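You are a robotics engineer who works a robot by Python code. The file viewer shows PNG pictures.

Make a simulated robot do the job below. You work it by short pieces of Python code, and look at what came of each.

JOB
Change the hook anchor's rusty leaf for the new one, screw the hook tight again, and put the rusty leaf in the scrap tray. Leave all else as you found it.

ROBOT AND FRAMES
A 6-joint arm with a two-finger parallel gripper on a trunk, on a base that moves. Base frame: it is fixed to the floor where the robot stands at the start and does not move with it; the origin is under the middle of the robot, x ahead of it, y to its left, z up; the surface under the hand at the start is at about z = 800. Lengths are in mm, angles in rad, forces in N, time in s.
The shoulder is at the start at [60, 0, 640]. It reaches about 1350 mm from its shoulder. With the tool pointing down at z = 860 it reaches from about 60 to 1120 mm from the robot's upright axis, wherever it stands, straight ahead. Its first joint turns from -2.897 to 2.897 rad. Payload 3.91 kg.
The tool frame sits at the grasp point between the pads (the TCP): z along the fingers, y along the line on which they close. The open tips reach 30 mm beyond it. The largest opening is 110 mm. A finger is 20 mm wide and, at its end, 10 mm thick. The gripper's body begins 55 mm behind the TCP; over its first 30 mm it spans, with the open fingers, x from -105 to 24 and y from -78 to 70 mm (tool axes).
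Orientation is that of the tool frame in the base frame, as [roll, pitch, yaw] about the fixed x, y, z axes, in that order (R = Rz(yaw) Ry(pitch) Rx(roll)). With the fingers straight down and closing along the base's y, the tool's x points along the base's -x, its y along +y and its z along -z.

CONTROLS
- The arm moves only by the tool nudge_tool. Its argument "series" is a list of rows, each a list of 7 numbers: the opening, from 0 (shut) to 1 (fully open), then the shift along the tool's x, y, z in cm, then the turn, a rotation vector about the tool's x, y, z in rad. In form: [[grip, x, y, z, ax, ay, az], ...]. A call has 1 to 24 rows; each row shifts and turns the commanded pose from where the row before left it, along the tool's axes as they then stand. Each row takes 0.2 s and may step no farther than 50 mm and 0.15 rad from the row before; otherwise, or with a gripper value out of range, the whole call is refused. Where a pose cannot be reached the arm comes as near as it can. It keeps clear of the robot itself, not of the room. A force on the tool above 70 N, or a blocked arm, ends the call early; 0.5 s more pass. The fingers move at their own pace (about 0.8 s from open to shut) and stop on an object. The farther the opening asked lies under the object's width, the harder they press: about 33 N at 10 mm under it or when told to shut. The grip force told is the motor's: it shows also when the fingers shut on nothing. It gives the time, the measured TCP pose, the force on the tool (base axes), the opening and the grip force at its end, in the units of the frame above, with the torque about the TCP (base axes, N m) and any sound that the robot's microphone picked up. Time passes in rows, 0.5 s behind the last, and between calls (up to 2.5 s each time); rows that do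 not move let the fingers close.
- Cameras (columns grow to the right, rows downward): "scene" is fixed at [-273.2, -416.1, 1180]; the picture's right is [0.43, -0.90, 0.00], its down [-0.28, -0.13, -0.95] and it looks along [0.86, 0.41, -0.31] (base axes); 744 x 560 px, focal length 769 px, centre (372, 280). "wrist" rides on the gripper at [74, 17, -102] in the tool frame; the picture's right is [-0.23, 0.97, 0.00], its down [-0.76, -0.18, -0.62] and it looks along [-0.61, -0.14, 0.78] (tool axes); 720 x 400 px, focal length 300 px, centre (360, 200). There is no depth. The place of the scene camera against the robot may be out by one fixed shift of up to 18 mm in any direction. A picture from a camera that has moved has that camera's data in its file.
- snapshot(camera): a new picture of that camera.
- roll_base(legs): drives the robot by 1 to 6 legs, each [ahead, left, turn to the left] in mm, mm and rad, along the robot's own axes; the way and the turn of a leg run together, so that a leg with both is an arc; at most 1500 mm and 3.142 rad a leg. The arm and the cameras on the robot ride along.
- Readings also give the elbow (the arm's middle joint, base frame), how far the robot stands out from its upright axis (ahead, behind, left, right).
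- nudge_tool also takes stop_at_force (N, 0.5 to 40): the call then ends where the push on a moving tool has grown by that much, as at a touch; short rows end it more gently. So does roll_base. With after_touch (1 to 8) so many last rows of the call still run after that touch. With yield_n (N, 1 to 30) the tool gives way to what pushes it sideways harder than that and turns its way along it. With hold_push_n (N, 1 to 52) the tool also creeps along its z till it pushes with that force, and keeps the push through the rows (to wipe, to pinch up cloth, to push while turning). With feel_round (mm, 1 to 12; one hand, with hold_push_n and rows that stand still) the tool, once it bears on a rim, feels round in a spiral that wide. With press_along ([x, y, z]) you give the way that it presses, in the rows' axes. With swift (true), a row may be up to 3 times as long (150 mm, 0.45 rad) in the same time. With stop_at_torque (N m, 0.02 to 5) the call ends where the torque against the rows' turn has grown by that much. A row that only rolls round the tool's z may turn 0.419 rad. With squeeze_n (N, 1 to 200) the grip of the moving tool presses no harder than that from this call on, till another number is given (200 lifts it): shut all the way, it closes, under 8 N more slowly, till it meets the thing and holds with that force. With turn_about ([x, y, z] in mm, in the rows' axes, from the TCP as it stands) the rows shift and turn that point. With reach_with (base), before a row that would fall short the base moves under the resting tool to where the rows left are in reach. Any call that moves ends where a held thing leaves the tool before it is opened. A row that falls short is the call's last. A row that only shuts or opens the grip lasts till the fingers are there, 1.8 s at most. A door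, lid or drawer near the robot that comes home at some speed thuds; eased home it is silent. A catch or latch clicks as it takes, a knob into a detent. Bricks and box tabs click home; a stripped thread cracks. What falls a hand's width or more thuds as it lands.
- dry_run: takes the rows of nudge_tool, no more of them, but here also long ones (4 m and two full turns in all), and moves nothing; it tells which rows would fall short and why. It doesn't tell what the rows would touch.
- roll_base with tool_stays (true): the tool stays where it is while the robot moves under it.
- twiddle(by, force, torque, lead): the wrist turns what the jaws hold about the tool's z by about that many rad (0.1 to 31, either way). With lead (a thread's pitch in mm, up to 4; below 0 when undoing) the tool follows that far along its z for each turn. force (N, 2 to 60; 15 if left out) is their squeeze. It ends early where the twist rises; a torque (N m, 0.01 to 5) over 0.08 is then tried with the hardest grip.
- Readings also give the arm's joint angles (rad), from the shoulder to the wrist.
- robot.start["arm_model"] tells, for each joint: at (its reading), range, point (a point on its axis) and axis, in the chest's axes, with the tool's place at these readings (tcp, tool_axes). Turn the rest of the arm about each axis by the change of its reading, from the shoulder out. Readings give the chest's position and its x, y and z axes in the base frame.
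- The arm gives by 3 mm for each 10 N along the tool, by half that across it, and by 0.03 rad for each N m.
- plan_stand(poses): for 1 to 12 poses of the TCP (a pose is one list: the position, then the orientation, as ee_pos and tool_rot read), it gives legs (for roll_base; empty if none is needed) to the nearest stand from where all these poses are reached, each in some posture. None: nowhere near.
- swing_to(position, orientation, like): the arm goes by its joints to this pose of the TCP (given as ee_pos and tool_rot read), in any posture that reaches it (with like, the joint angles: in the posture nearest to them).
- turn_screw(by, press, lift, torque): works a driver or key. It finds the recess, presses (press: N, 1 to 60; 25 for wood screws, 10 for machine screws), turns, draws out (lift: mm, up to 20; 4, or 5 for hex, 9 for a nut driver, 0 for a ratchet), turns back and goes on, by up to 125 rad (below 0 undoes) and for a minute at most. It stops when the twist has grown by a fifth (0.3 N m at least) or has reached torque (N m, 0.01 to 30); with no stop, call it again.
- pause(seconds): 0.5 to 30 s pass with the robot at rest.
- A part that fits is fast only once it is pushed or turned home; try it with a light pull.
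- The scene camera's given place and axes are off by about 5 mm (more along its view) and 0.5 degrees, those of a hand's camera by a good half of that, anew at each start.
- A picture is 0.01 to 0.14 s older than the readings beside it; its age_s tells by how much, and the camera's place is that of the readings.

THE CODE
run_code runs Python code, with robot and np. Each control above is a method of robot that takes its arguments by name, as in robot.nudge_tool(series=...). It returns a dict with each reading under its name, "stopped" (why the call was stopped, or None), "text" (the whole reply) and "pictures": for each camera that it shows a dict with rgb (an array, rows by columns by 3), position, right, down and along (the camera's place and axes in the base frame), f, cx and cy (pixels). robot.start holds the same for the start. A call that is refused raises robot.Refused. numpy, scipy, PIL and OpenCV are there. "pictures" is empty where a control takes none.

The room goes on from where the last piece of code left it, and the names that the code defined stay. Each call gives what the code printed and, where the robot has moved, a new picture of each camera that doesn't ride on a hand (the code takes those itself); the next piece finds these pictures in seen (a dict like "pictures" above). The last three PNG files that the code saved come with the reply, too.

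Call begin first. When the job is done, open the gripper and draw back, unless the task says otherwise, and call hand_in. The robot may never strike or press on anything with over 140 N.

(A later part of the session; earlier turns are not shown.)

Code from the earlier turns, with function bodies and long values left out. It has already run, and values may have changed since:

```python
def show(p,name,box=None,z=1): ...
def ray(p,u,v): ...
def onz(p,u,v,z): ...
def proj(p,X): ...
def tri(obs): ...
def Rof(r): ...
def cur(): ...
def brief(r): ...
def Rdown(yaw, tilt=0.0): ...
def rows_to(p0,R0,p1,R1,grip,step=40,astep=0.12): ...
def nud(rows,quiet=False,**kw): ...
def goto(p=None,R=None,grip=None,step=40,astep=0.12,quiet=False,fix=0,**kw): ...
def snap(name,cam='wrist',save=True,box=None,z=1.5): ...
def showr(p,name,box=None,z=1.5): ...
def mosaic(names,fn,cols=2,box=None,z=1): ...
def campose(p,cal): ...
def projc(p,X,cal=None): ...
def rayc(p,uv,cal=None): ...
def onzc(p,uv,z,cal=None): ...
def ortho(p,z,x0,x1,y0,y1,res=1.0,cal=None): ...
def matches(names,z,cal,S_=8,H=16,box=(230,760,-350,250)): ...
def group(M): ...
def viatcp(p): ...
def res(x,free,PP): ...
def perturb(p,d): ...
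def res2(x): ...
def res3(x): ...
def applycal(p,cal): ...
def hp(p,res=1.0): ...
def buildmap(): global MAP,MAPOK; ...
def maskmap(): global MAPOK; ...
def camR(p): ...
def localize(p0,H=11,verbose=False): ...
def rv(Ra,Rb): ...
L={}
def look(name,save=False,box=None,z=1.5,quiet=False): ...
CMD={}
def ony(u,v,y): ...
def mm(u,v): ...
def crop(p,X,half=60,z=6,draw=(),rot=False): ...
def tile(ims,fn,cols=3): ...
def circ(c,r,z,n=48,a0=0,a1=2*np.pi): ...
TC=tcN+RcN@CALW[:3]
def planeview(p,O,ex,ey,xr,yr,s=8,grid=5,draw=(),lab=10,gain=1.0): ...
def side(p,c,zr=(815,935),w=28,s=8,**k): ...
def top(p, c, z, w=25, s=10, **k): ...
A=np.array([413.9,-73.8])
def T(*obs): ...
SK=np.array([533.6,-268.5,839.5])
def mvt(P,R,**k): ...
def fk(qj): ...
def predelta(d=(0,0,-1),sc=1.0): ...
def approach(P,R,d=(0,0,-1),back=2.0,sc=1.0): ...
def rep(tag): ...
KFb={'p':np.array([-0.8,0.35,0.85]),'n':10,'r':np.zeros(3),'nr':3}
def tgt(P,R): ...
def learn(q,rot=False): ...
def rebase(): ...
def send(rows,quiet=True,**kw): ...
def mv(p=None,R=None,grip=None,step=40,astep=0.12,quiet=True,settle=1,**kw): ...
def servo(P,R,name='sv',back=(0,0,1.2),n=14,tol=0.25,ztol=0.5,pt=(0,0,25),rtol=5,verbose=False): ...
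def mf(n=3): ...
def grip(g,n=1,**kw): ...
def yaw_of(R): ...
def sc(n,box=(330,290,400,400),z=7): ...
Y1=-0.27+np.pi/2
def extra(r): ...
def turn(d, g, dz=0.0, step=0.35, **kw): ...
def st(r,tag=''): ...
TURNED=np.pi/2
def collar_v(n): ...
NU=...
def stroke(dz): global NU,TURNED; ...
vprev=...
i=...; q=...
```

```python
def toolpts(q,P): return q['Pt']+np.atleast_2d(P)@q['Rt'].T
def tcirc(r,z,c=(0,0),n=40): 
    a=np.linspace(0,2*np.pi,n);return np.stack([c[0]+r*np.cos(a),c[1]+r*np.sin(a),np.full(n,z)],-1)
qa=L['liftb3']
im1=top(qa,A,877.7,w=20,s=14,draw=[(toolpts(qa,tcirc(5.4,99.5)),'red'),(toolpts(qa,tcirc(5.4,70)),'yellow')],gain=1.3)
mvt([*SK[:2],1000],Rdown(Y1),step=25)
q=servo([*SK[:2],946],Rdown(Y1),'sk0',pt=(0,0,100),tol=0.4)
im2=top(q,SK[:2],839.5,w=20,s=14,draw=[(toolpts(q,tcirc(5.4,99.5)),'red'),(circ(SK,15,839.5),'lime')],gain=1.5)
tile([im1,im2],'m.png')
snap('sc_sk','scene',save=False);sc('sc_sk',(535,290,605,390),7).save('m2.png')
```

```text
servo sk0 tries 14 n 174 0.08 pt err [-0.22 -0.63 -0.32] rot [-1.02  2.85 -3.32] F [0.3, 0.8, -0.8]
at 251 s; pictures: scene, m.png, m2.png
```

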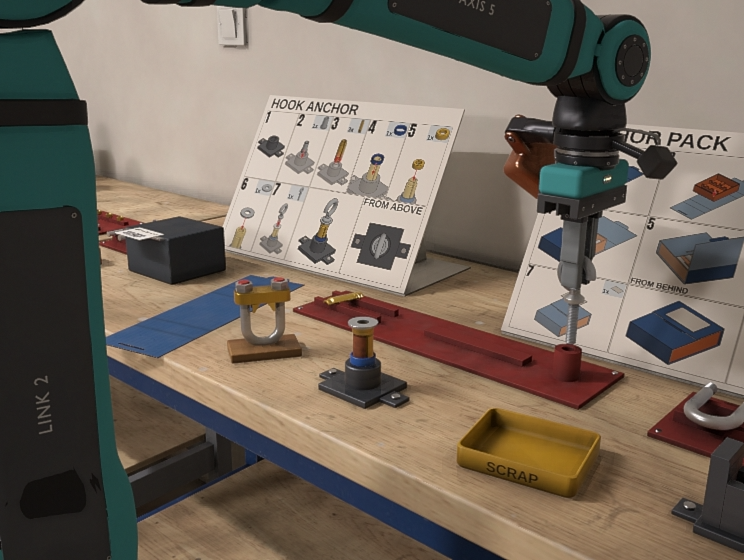

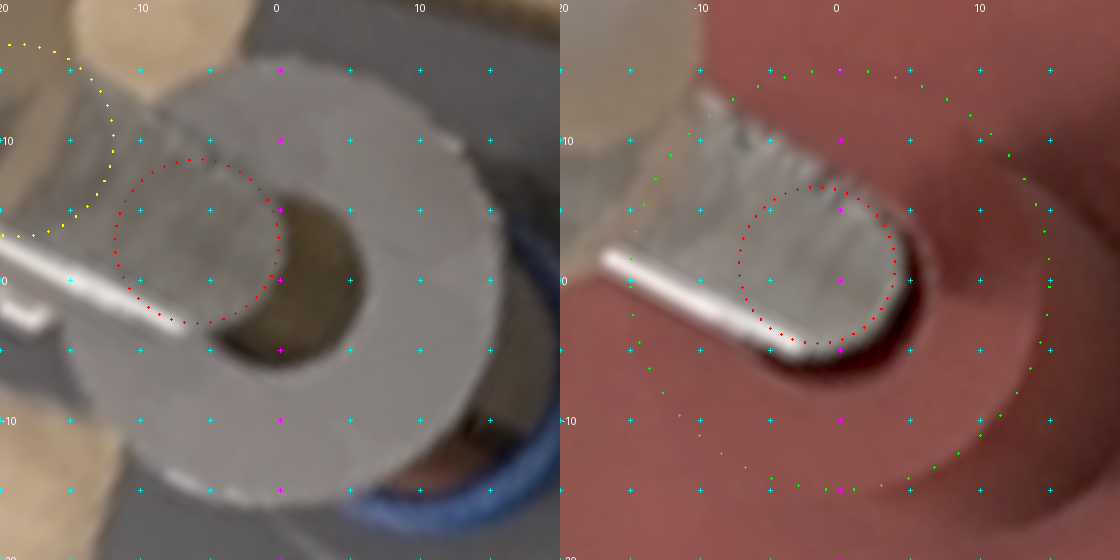

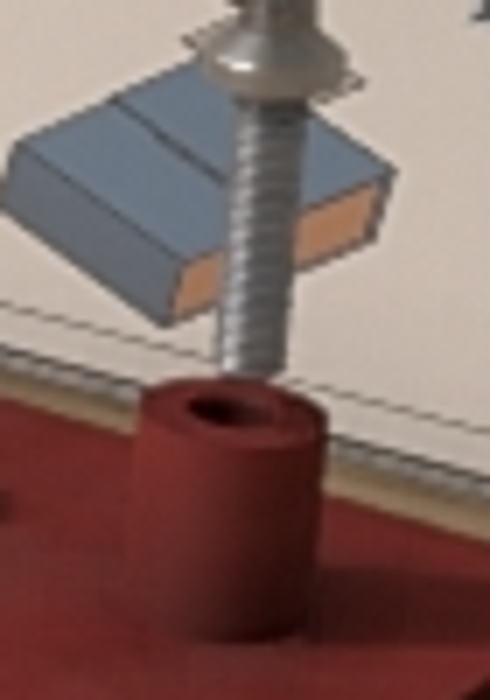

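```python
SK=np.array([533.3,-267.7,840.])
q=servo([533.4,-267.4,942.5],Rdown(Y1),'sk1',pt=(0,0,100),tol=0.45,ztol=1)
snap('sc_sk1','scene',save=False)
im2=top(q,SK[:2],840,w=20,s=14,draw=[(toolpts(q,tcirc(5.9,99.5)),'red'),(circ(SK,15,840),'lime')],gain=1.5)
r=mv(CMD['p']+[0,0,-8],step=1.5,stop_at_force=3,quiet=False)
snap('sc_sk2','scene',save=False)
tile([im2,sc('sc_sk1',(535,300,605,380),7),sc('sc_sk2',(535,300,605,380),7)],'m.png')
```

```text
servo sk1 tries 12 n 172 0.07 pt err [0.12 0.16 0.2 ] rot [-0.06 -2.54 -1.88] F [-0.3, 0.8, -1.6]
t 264.0 pos [532.7, -269.2, 933.2] rot [-3.14, 0.001, -1.842] F [0.3, -0.5, -1.4] T [0.0, 0.01, 0.0] w 10.7 ff 32.7 stop None
    joints allow a turn about the tool's z of: [4.712, -1.047]
at 264 s; pictures: scene, m.png
```

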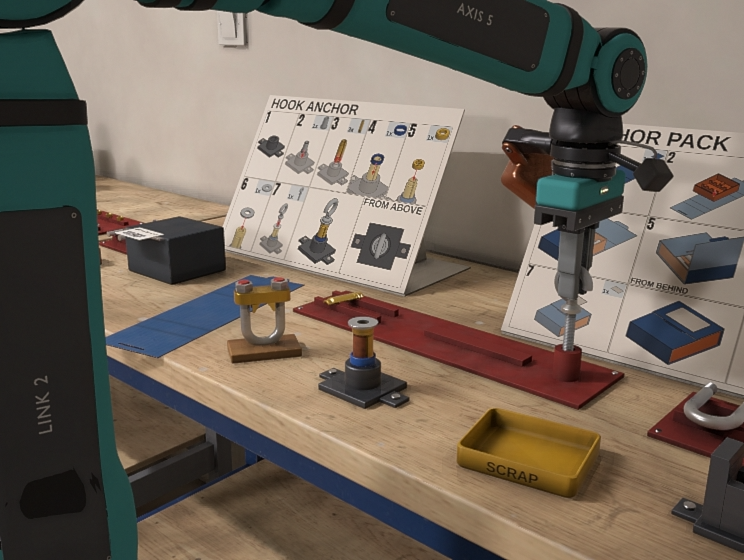

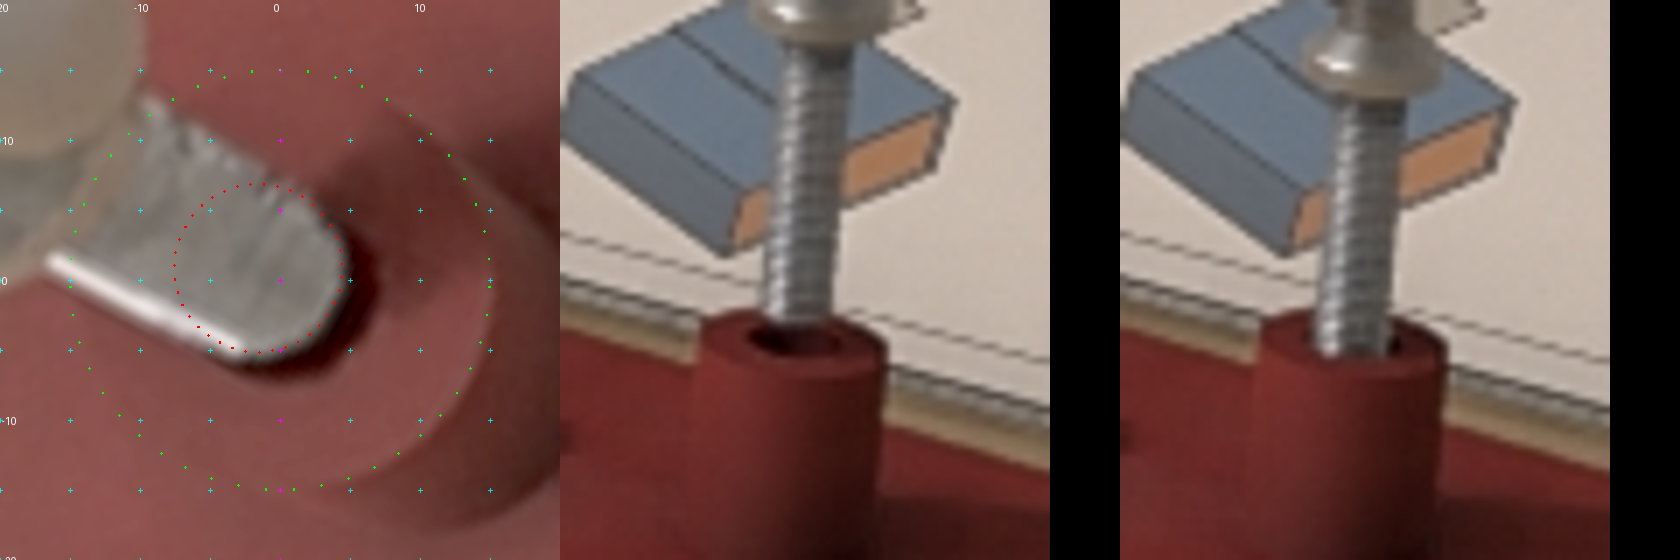

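```python
r=mv(CMD['p']+[0,0,-36],step=2,stop_at_force=3,settle=0,quiet=False)
q=look('sk3');print(mf(4))
```

```text
t 268.0 pos [533.7, -270.1, 904.2] rot [-3.14, 0.001, -1.842] F [0.0, 0.2, 0.1] T [0.04, 0.02, -0.03] w 10.6 ff 32.7 stop stopped in row 18: the force on the tool changed by as much as was asked; the commanded pose now lies on the row's line, as far along as the tool got
    joints allow a turn about the tool's z of: [4.712, -1.047] | stopped in row 18: the force on the tool changed by as much as was asked; the commanded pose now lies on the row's line, as far along as the tool got
sk3 n 140 err 0.09 tool [ 532.74 -267.52  905.33] cmd-err [-0.96  2.58  1.13] [-0.36 -0.05 -0.11]
[-0.05 -0.02 -1.02]
at 269 s; pictures: scene
```

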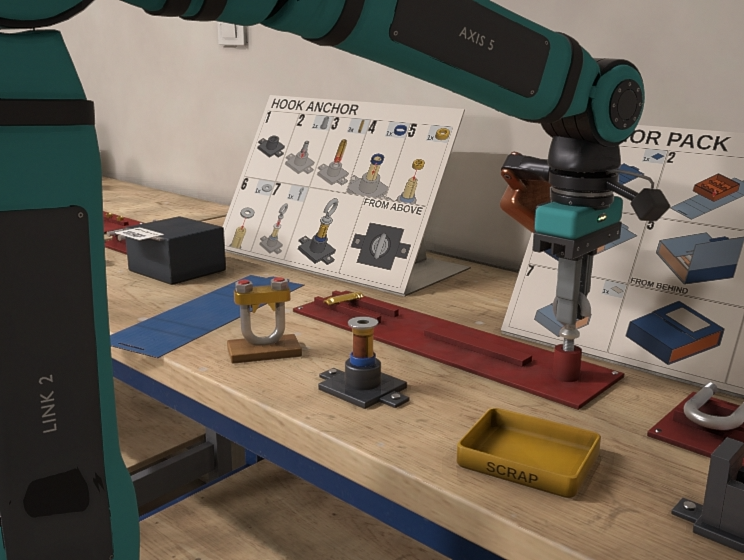

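```python
learn(q);KFb['p']=q['Pt']-CMD['p']
HK=dict(P=q['Pt'].copy(),R=q['Rt'].copy())
grip(0.13);grip(0.18);grip(0.45);q=look('sk4');snap('sc_sk4','scene',save=False)
mv(CMD['p']+[0,0,70],step=15);q=look('sk5');learn(q)
mvt([*A,975],Rdown(Y1),grip=0.45);q=look('x');learn(q)
q=servo([*A,915],Rdown(Y1),'wa0',tol=0.5,ztol=1)
tile([top(L['sk4'],SK[:2],905,w=25,s=10),top(q,A,877.7,w=25,s=10,draw=[(circ(A,16,877.7),'red'),(circ(A,6.5,877.7),'red')]),sc('sc_sk4',(535,280,605,380),5)],'m.png')
```

```text
sk4 n 142 err 0.08 tool [ 533.23 -267.56  905.56] cmd-err [-0.47  2.54  1.36] [ 1.98  3.31 -0.48]
sk5 n 196 err 0.06 tool [ 533.48 -267.63  975.05] cmd-err [-0.22  2.47  0.85] [ 2.12  1.7  -0.45]
x n 375 err 0.04 tool [416.07 -75.45 974.54] cmd-err [1.46 0.9  0.57] [ 1.31  0.11 -1.87]
servo wa0 tries 4 n 259 0.04 pt err [ 0.4  -0.28  0.82] rot [ 1.47  0.28 -2.01] F [-0.5, -0.9, 0.2]
at 279 s; pictures: scene, m.png
```

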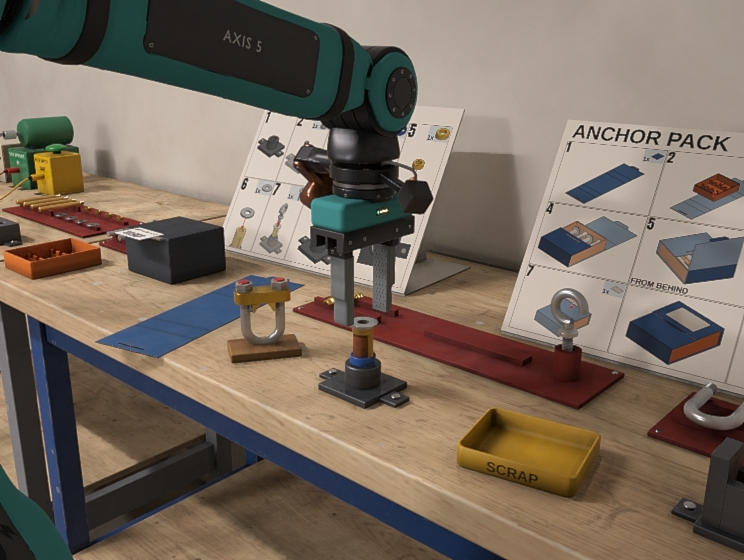

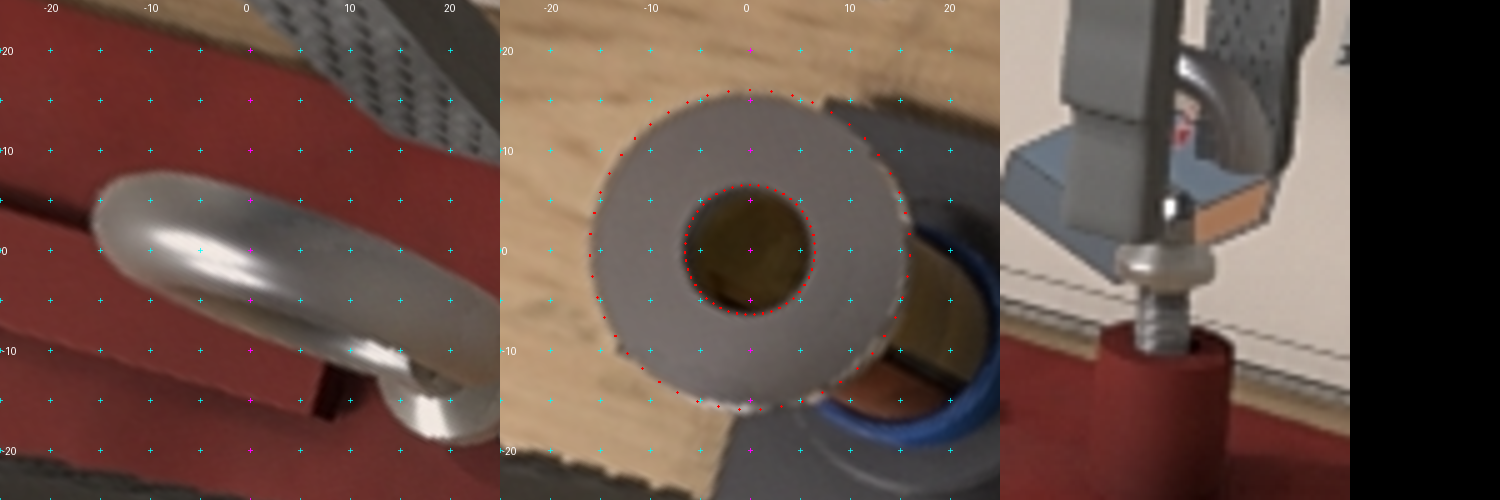

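```python
BAR0=np.array([547.15,-219.85]);BARD=np.array([0.276,0.961])
q=servo([413.8,-73.7,903.5],Rdown(Y1),'wa1',tol=0.35,ztol=0.6)
grip(0.34);r=grip(0.0,squeeze_n=12);brief(r)
q=look('wa2');WA=dict(P=q['Pt'].copy(),R=q['Rt'].copy());snap('sc_wa2','scene',save=False)
r=mv(CMD['p']+[0,0,6],step=2,settle=0);r=mv(CMD['p']+[0,0,24],step=8);st(r)
q=look('wa3');learn(q);snap('sc_wa3','scene',save=False)
tile([sc('sc_wa2',(325,270,405,380),5),sc('sc_wa3',(325,270,405,380),5),crop(q,[*A,890],70,4)],'m.png')
```

```text
servo wa1 tries 8 n 240 0.05 pt err [ 0.05 -0.27  0.37] rot [ 1.07  0.43 -2.18] F [-0.7, -0.5, -0.1]
t 289.3 pos [413.9, -74.6, 901.8] rot [3.14, -0.004, -1.832] F [0.3, 0.6, -0.5] T [0.0, 0.02, -0.05] w 30.7 ff 9.6 stop None
    mean force: [0.19, 0.16, 0.24] | joints allow a turn about the tool's z of: [4.363, -1.396]
wa2 n 243 err 0.06 tool [413.99 -74.61 903.67] cmd-err [0.21 0.07 1.06] [-1.83  4.77  6.19]
 yaw 1.30 z 933.55 T [0.01, -0.02, 0.0] F [-0.3, 0.1, -1.0] w 30.7  
wa3 n 287 err 0.04 tool [413.87 -73.71 932.31] cmd-err [ 0.09  0.97 -0.3 ] [-1.26  4.9   5.9 ]
at 291 s; pictures: scene, m.png
```

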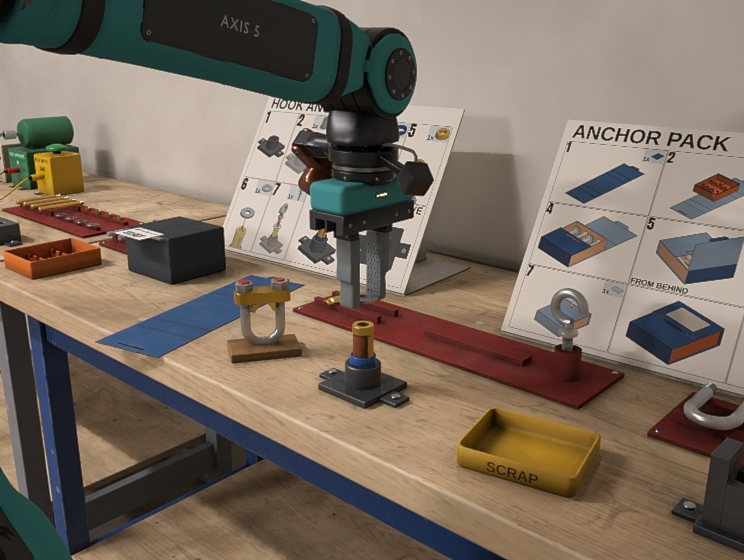

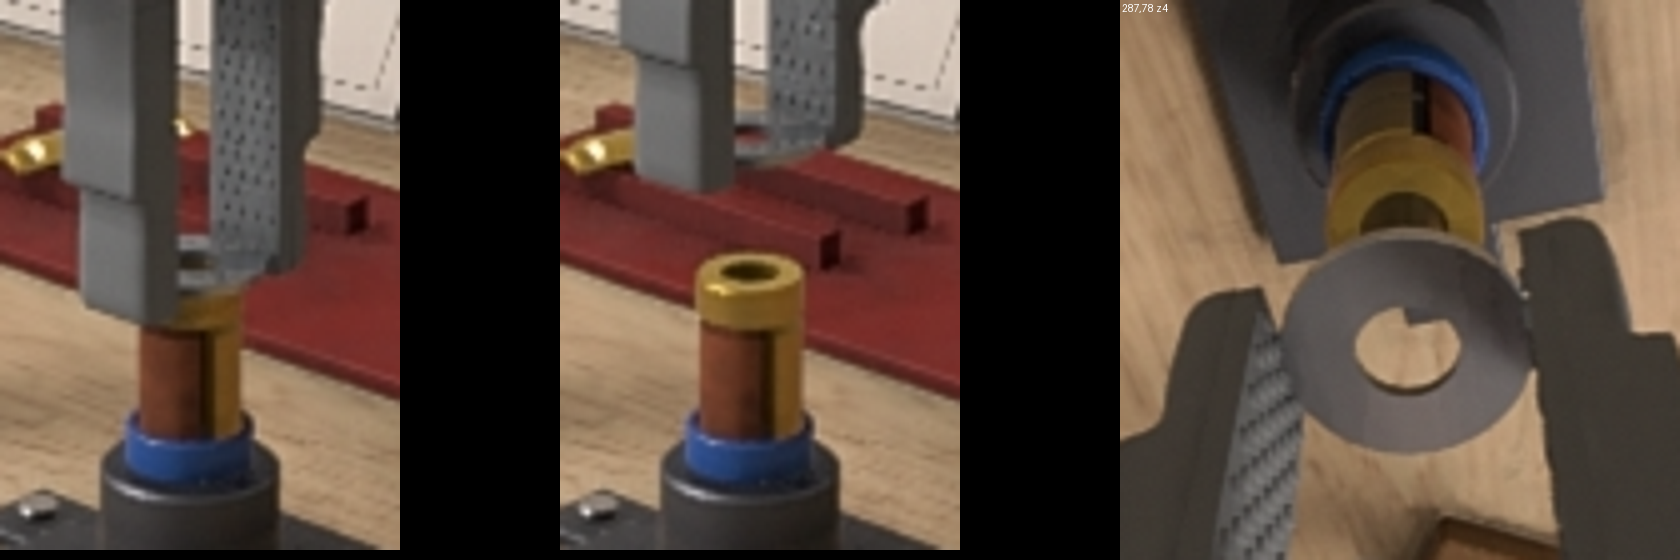

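```python
def down(dz,f=2.0,step=1.0):
    r=mv(CMD['p']+[0,0,-dz],step=step,stop_at_force=f,settle=0)
    if r['stopped']:
        q=look('touch',quiet=True)
        if q['nm']>=15: KFb['p']=q['Pt']-CMD['p'];KFb['r']=rv(q['Rt'],CMD['R'])*0.5
        print('touch at',q['Pt'])
    else: st(r,'no touch')
    return r
PW=BAR0+50*BARD
mvt([*PW,935],Rdown(Y1),step=25);q=look('x');learn(q)
q=servo([*PW,847],Rdown(Y1),'wb0',tol=0.6,ztol=1)
snap('sc_a','scene',save=False)
r=down(8)
q=look('wb1');snap('sc_b','scene',save=False)
tile([sc('sc_a',(440,230,620,390),3),sc('sc_b',(470,310,540,380),6),crop(q,[*PW,814],70,4)],'m.png')
```

```text
x n 79 err 0.09 tool [ 560.   -172.11  934.09] cmd-err [-0.92  0.62 -0.12] [1.31 7.26 5.95]
servo wb0 tries 4 n 40 0.12 pt err [0.08 0.13 0.74] rot [ 2.91 -1.38  0.37] F [0.8, -0.1, 0.0]
t 300.0 pos [562.2, -173.5, 840.8] rot [-3.141, 0.003, -1.841] F [0.3, -0.1, 0.7] T [0.04, -0.05, 0.01] w 30.6 ff 9.5 stop stopped in row 8: the force on the tool changed by as much as was asked; the commanded pose now lies on the row's line, as far along as the tool got
    joints allow a turn about the tool's z of: [4.538, -1.222] | stopped in row 8: the force on the tool changed by as much as was asked; the commanded pose now lies on the row's line, as far along as the tool got
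touch at [ 560.5  -172.26  842.12]
wb1 n 37 err 0.12 tool [ 560.46 -172.24  842.01] cmd-err [-1.74  1.26  1.21] [1.15 0.56 0.51]
at 300 s; pictures: scene, m.png
```

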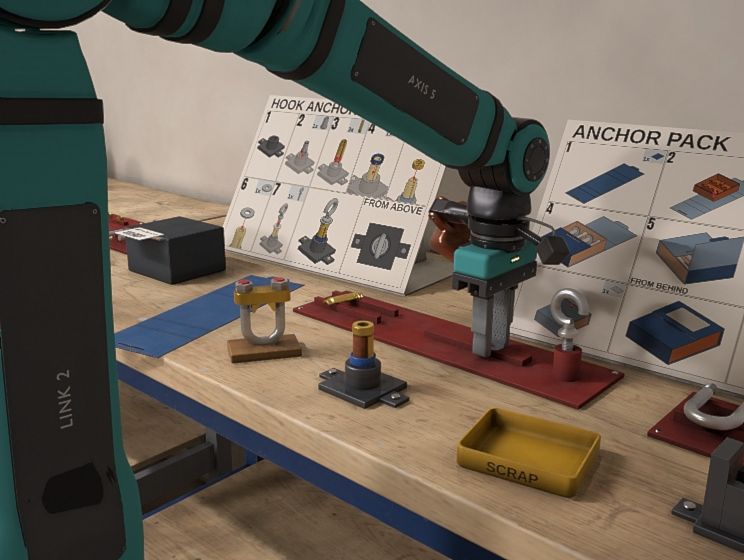

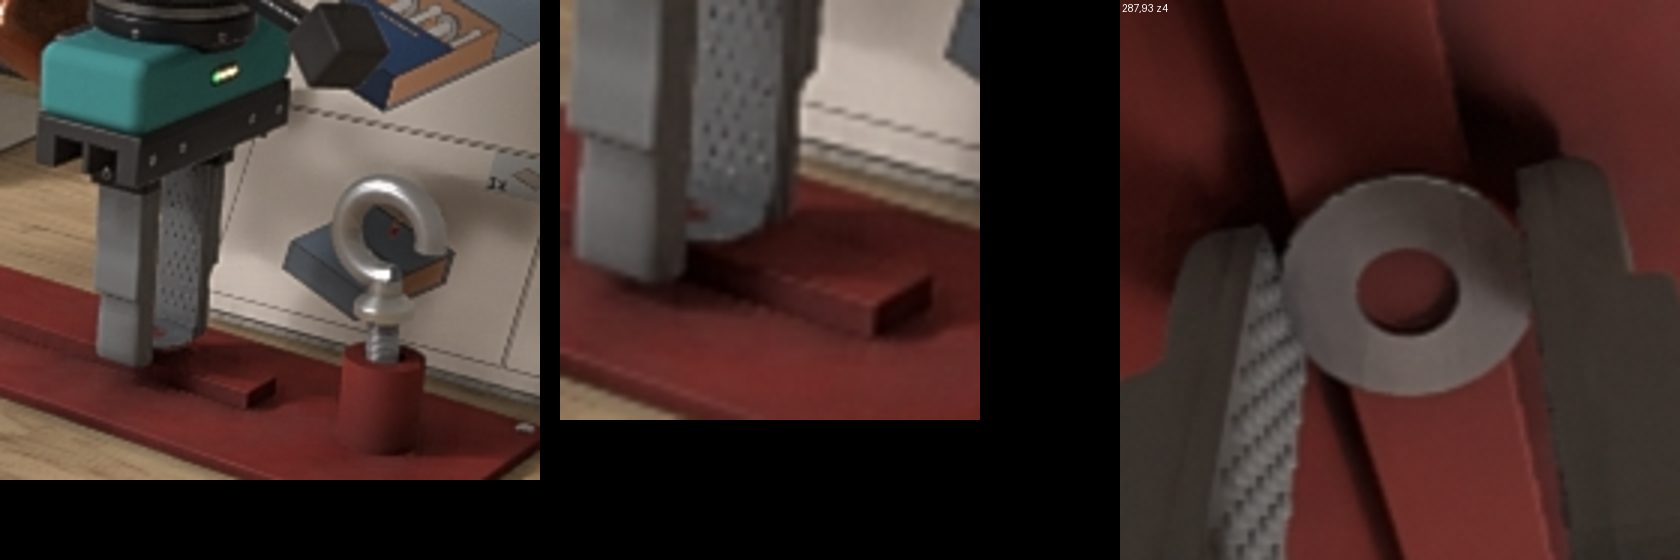

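```python
WB=dict(P=q['Pt'].copy(),R=q['Rt'].copy())
grip(0.32);grip(0.4);q=look('wb2')
mv(CMD['p']+[0,0,20],step=10,settle=0);mv(CMD['p']+[0,0,75]);q=look('wb3');learn(q)
mvt([*A,935],Rdown(Y1),grip=0.34);q=look('x');learn(q);KFb['n']=2
q=servo([*A,912],Rdown(Y1),'ca0',tol=0.7,ztol=1)
im=top(q,A,875.3,w=20,s=12,draw=[(circ(A,11.2,875.3),'red'),(circ(A,6.5,875.3),'red')])
q=servo([*A,898.6],Rdown(Y1),'ca1',tol=0.35,ztol=0.5)
grip(0.25);r=grip(0.0,squeeze_n=10);brief(r)
q=look('ca2');CA=dict(P=q['Pt'].copy(),R=q['Rt'].copy());snap('sc_a','scene',save=False)
r=mv(CMD['p']+[0,0,4],step=1,settle=0);st(r);snap('sc_b','scene',save=False);q=look('ca3')
tile([im,sc('sc_a',(335,300,395,380),6),sc('sc_b',(335,300,395,380),6)],'m.png')
```

```text
wb2 n 36 err 0.13 tool [ 560.26 -172.27  842.57] cmd-err [-1.94  1.23  1.77] [-6.06 -1.34  0.2 ]
wb3 n 72 err 0.09 tool [ 559.4  -173.03  936.12] cmd-err [-2.8   0.47  0.32] [-5.03 -1.85 -0.65]
x n 298 err 0.04 tool [414.8  -73.66 934.91] cmd-err [-1.35  1.    0.73] [-3.39 -0.21 -1.17]
servo ca0 tries 2 n 256 0.05 pt err [0.62 0.3  0.31] rot [-2.01  0.75 -1.57] F [0.0, 0.5, -0.2]
servo ca1 tries 7 n 235 0.05 pt err [-0.06  0.28 -0.41] rot [-1.91  0.87 -1.5 ] F [-0.3, 0.1, 0.3]
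t 313.8 pos [413.5, -73.4, 897.8] rot [3.141, -0.008, -1.842] F [0.9, -0.4, -0.2] T [-0.02, -0.02, 0.0] w 22.7 ff 9.0 stop None
    mean force: [0.15, 0.1, 0.1] | joints allow a turn about the tool's z of: [4.363, -1.396]
ca2 n 240 err 0.05 tool [413.67 -73.96 897.91] cmd-err [-1.24  0.81  0.38] [-8.45  3.4  -2.31]
 yaw 1.30 z 902.55 T [-0.04, -0.01, 0.03] F [-0.4, -0.6, -0.6] w 22.7  
ca3 n 242 err 0.05 tool [414.08 -72.96 901.63] cmd-err [-0.83  1.82  0.1 ] [-9.04  3.29 -2.24]
at 315 s; pictures: scene, m.png
```

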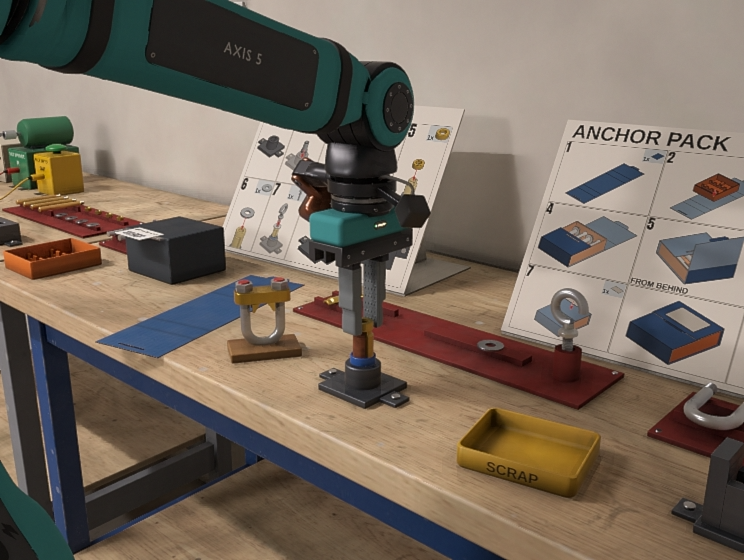

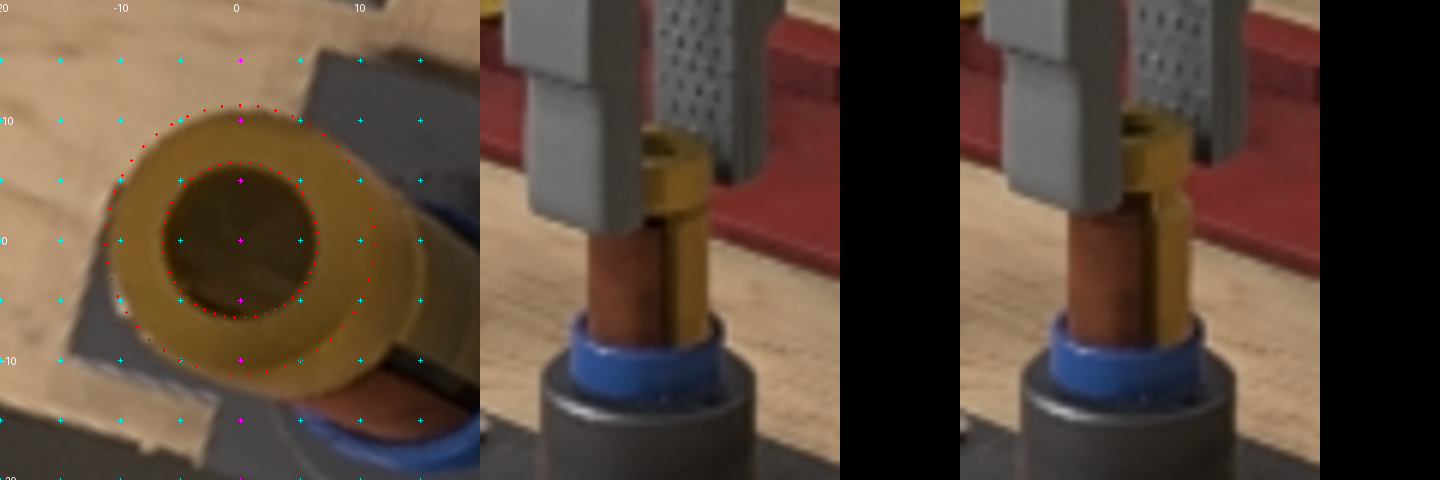

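```python
r=mv(CMD['p']+[0,0,6],step=1,settle=0);st(r)
r=mv(CMD['p']+[0,0,25],step=6);q=look('ca4');learn(q);snap('sc_a','scene',save=False)
PC=BAR0+90*BARD
mvt([*PC,935],Rdown(Y1),step=25);q=look('x');learn(q)
q=servo([*PC,851],Rdown(Y1),'cb0',tol=0.7,ztol=1)
r=down(10);q=look('cb1');CB=dict(P=q['Pt'].copy(),R=q['Rt'].copy())
im=crop(q,[*PC,816],70,4)
tile([sc('sc_a',(335,280,395,380),6),crop(L['ca4'],[*A,885],70,4),im],'m.png')
```

```text
yaw 1.30 z 908.55 T [0.0, -0.03, 0.0] F [-0.5, 0.6, 0.6] w 22.7  
ca4 n 294 err 0.05 tool [414.16 -72.82 932.35] cmd-err [-0.75  1.95 -0.17] [-8.77  3.07 -2.07]
x n 94 err 0.09 tool [ 571.49 -131.62  933.46] cmd-err [-1.47  2.91 -0.67] [-3.04  1.13  5.51]
servo cb0 tries 8 n 23 0.07 pt err [-0.48  0.44 -0.5 ] rot [-3.42 -4.74 -0.74] F [0.2, -0.6, -0.1]
t 331.2 pos [571.7, -133.3, 844.3] rot [-3.135, 0.001, -1.838] F [0.4, 1.0, 1.1] T [0.01, 0.0, 0.02] w 22.7 ff 9.2 stop stopped in row 8: the force on the tool changed by as much as was asked; the commanded pose now lies on the row's line, as far along as the tool got
    joints allow a turn about the tool's z of: [4.538, -1.396] | stopped in row 8: the force on the tool changed by as much as was asked; the commanded pose now lies on the row's line, as far along as the tool got
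touch at [ 570.82 -132.79  846.14]
cb1 n 20 err 0.07 tool [ 570.84 -132.84  846.23] cmd-err [-0.86  0.46  1.93] [-3.85  2.76 -3.01]
at 331 s; pictures: scene, m.png
```

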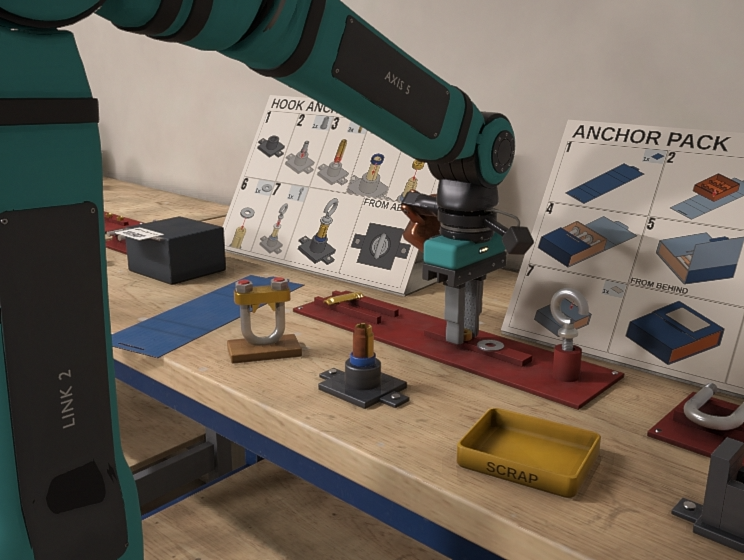

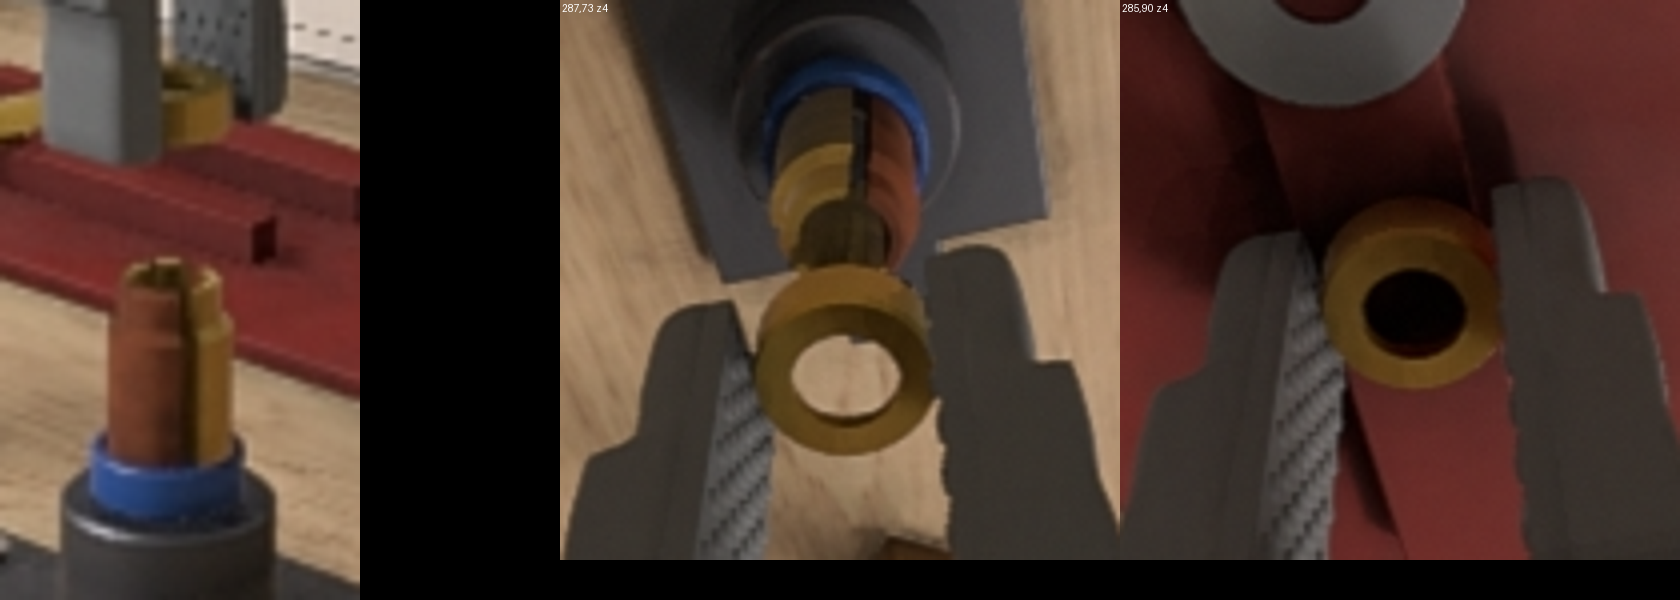

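```python
grip(0.24);grip(0.34);q=look('cb2')
mv(CMD['p']+[0,0,20],step=10,settle=0);mv(CMD['p']+[0,0,85]);q=look('cb3');learn(q)
mvt([*A,950],Rdown(Y1),grip=1.0);q=look('x');learn(q);KFb['n']=2
def tcp_for_cam(C,R): return np.array(C,float)-R@TC
Rtop=Rdown(-0.27,0.45)
Ptop=tcp_for_cam([*A,998],Rtop);print(Ptop)
mvt([*Ptop[:2],950],Rtop);q=look('x');learn(q,True)
mvt(Ptop,Rtop,step=15);q=look('lt0');learn(q);print(q['position'])
im=top(q,A,873,w=20,s=20,gain=1.3)
im.save('m.png');show(q,'w.png',z=1.5)
```

```text
cb2 n 21 err 0.06 tool [ 571.17 -133.18  846.06] cmd-err [-0.53  0.12  1.76] [-3.27  4.27 -3.27]
cb3 n 116 err 0.07 tool [ 573.1  -131.03  951.22] cmd-err [1.4  2.27 1.92] [-0.22  2.79 -2.36]
x n 414 err 0.04 tool [415.71 -73.99 949.6 ] cmd-err [2.07 1.2  1.48] [-1.09  7.42 -1.12]
[432.9  -98.43 874.02]
x n 452 err 0.04 tool [434.39 -99.26 949.29] cmd-err [2.35 0.49 1.03] [1.69 0.02 4.73]
lt0 n 232 err 0.04 tool [432.8  -99.94 875.08] cmd-err [ 1.26 -0.46  2.56] [ 4.05  3.03 -0.37]
[414.13 -75.78 999.19]
at 341 s; pictures: scene, m.png, w.png
```

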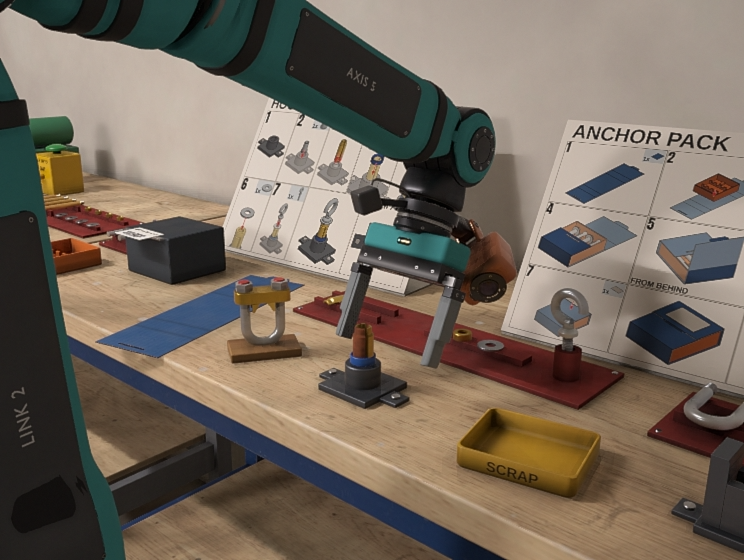

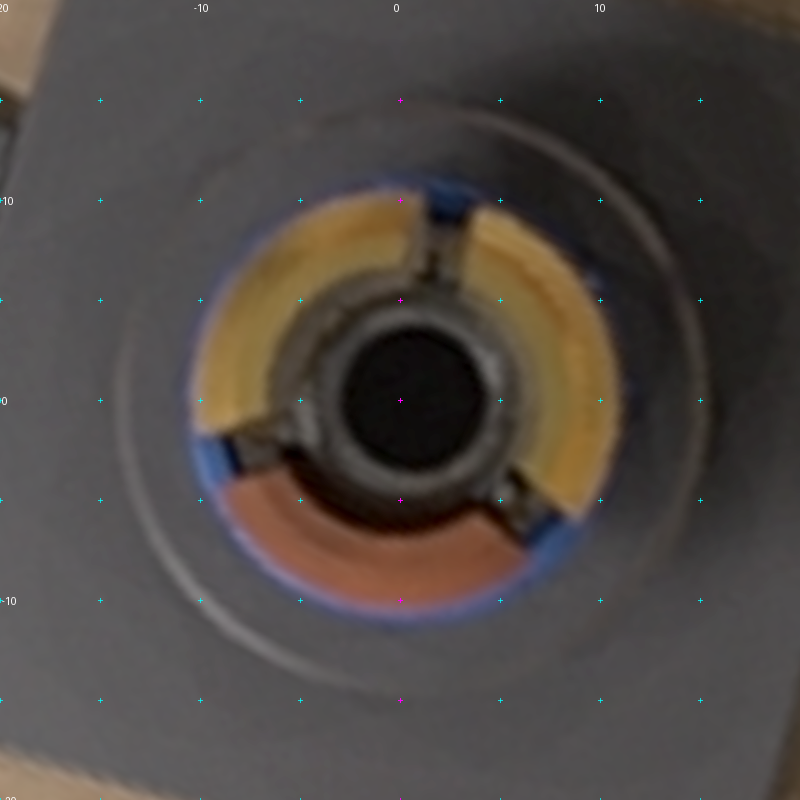

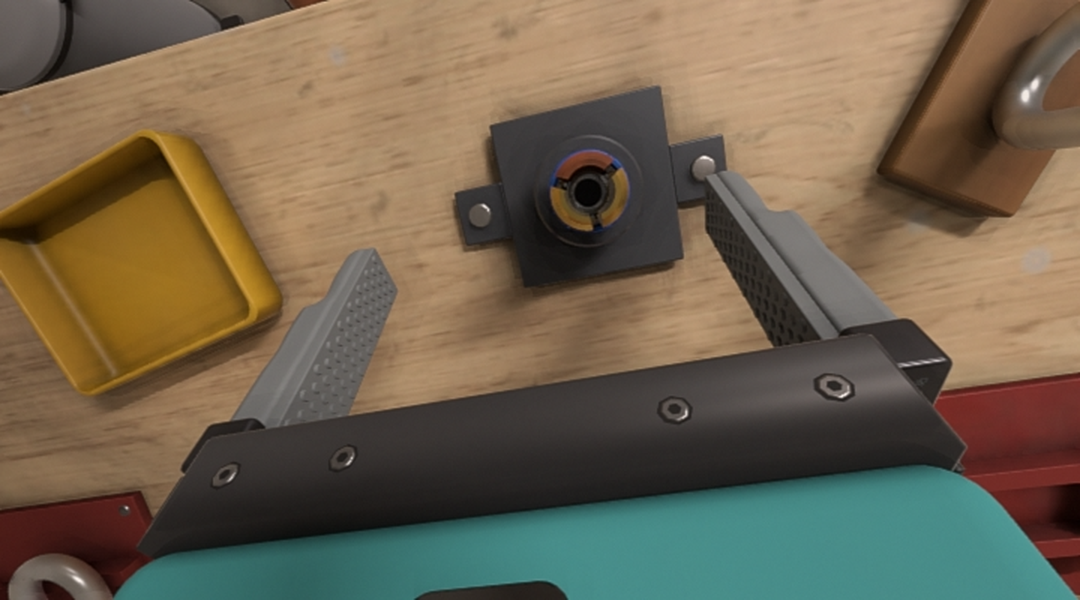

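```python
mvt([*Ptop[:2],940],Rtop,step=15)
Rf=Rdown(-0.21,-0.7)
mvt([420,-92,930],Rf);mvt([420,-92,875],Rf,step=15);q=look('lf0');learn(q)
mvt([420,-92,935],Rf,step=15)
Rs=Rdown(1.36,-0.7)
mvt([432,-66,935],Rs);mvt([432,-66,875],Rs,step=15);q=look('ls0');learn(q)
mdl=[(circ(A,11,865.5,60),'lime'),(circ(A,8.7,873,60),'red'),(circ(A,6.6,873,60),'red'),(circ(A,12,842,60),'yellow')]
tile([side(L[n],A,zr=(820,885),w=22,s=16,draw=mdl,gain=1.2) for n in ['lf0','ls0']],'m.png')
```

```text
lf0 n 396 err 0.08 tool [417.66 -91.28 874.27] cmd-err [-1.    1.39  1.04] [ 2.13  3.48 -4.02]
ls0 n 302 err 0.07 tool [433.14 -67.14 873.93] cmd-err [ 2.01 -0.32  0.55] [ 1.52  2.65 -6.68]
view az -13.5 right [-0.23 -0.97  0.  ] elev at 870 15.7
view az 76.8 right [ 0.97 -0.23  0.  ] elev at 870 15.7
at 354 s; pictures: scene, m.png
```

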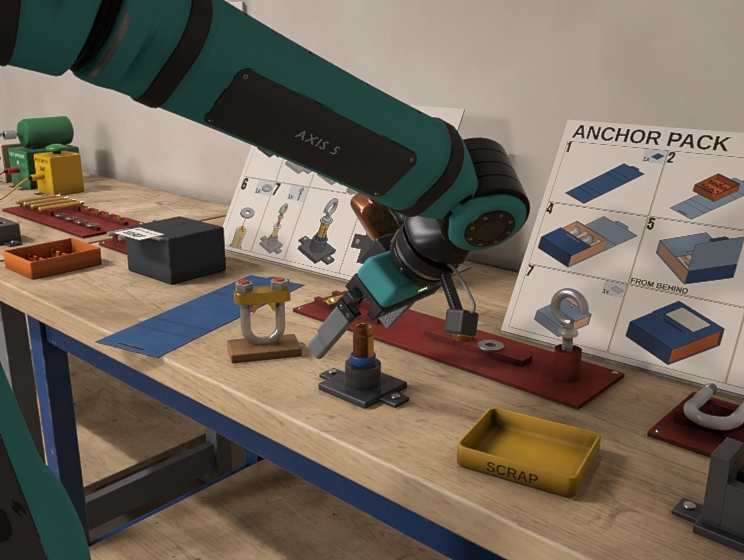

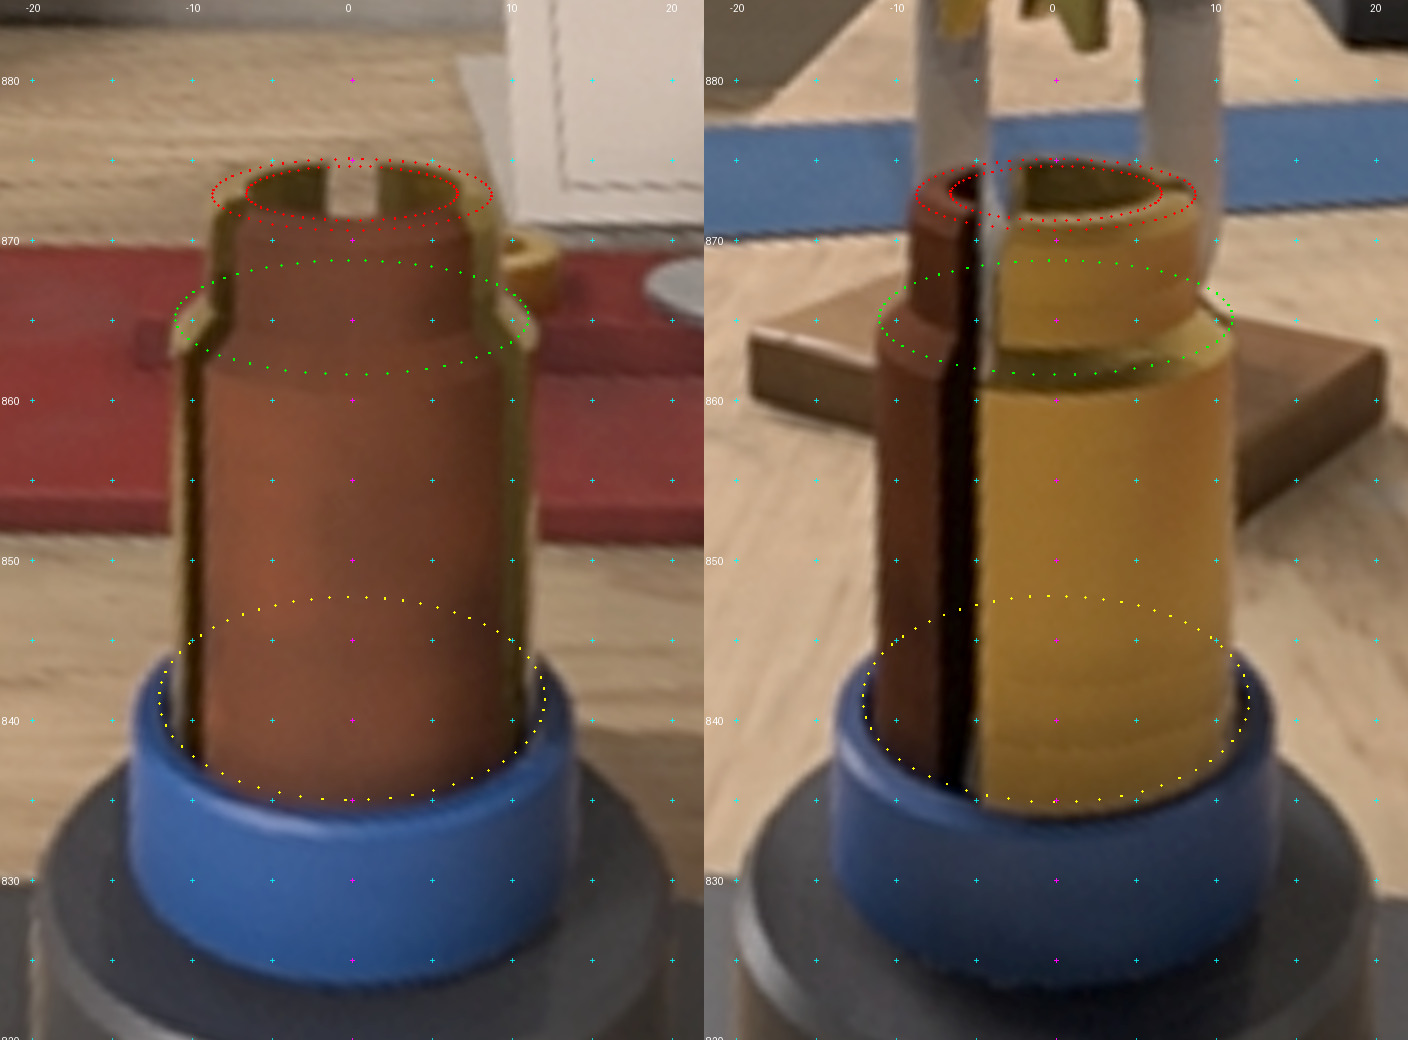

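```python
YL=-0.22;U=np.array([-np.cos(YL),-np.sin(YL),0]);V=np.array([-np.sin(YL),np.cos(YL),0]);A3=np.r_[A,0]
Z=np.array([0,0,1.])
mvt([432,-66,945],Rs,step=15)
RL=Rdown(YL)
mvt(A3+15.2*U+Z*935,RL,grip=0.28);q=look('x');learn(q,True)
q=servo(A3+15.2*U+Z*910,RL,'r0',tol=0.6,ztol=1)
q=servo(A3+15.2*U+Z*874.8,RL,'r1',tol=0.3,ztol=0.7)
r=grip(0.0,squeeze_n=8);brief(r)
q=look('r2');print('u,v',(q['Pt']+q['Rt']@[0,0,20]-A3)@U,(q['Pt']+q['Rt']@[0,0,20]-A3)@V,rv(q['Rt'],RL))
snap('sc_a','scene',save=False)
tile([crop(L['r1'],[*A,855],70,5),crop(q,[*A,855],70,5)],'m.png');sc('sc_a',(325,300,395,385),7).save('m2.png')
```

```text
x n 349 err 0.05 tool [399.76 -70.61 933.86] cmd-err [1.75 0.49 0.31] [-2.73  3.62 -1.68]
servo r0 tries 1 n 291 0.04 pt err [ 0.15 -0.37 -0.63] rot [ 0.32  3.58 -3.38] F [-0.3, 0.2, 0.6]
servo r1 tries 9 n 214 0.04 pt err [ 0.17 -0.12  0.33] rot [-3.01 -0.35  3.41] F [0.4, 0.8, 0.7]
t 372.7 pos [398.7, -70.4, 873.5] rot [-3.139, -0.005, 2.926] F [-0.7, 0.5, -0.2] T [-0.01, -0.01, 0.02] w 17.1 ff 5.6 stop None
    mean force: [-0.1, -0.08, -0.01] | joints allow a turn about the tool's z of: [2.967, -2.967]
r2 n 221 err 0.04 tool [399.61 -70.71 874.95] cmd-err [1.9  0.14 1.54] [-3.13  6.6   2.34]
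u,v 14.663433879237532 -0.1694967584871841 [-2.66  2.77  3.28]
at 373 s; pictures: scene, m.png, m2.png
```

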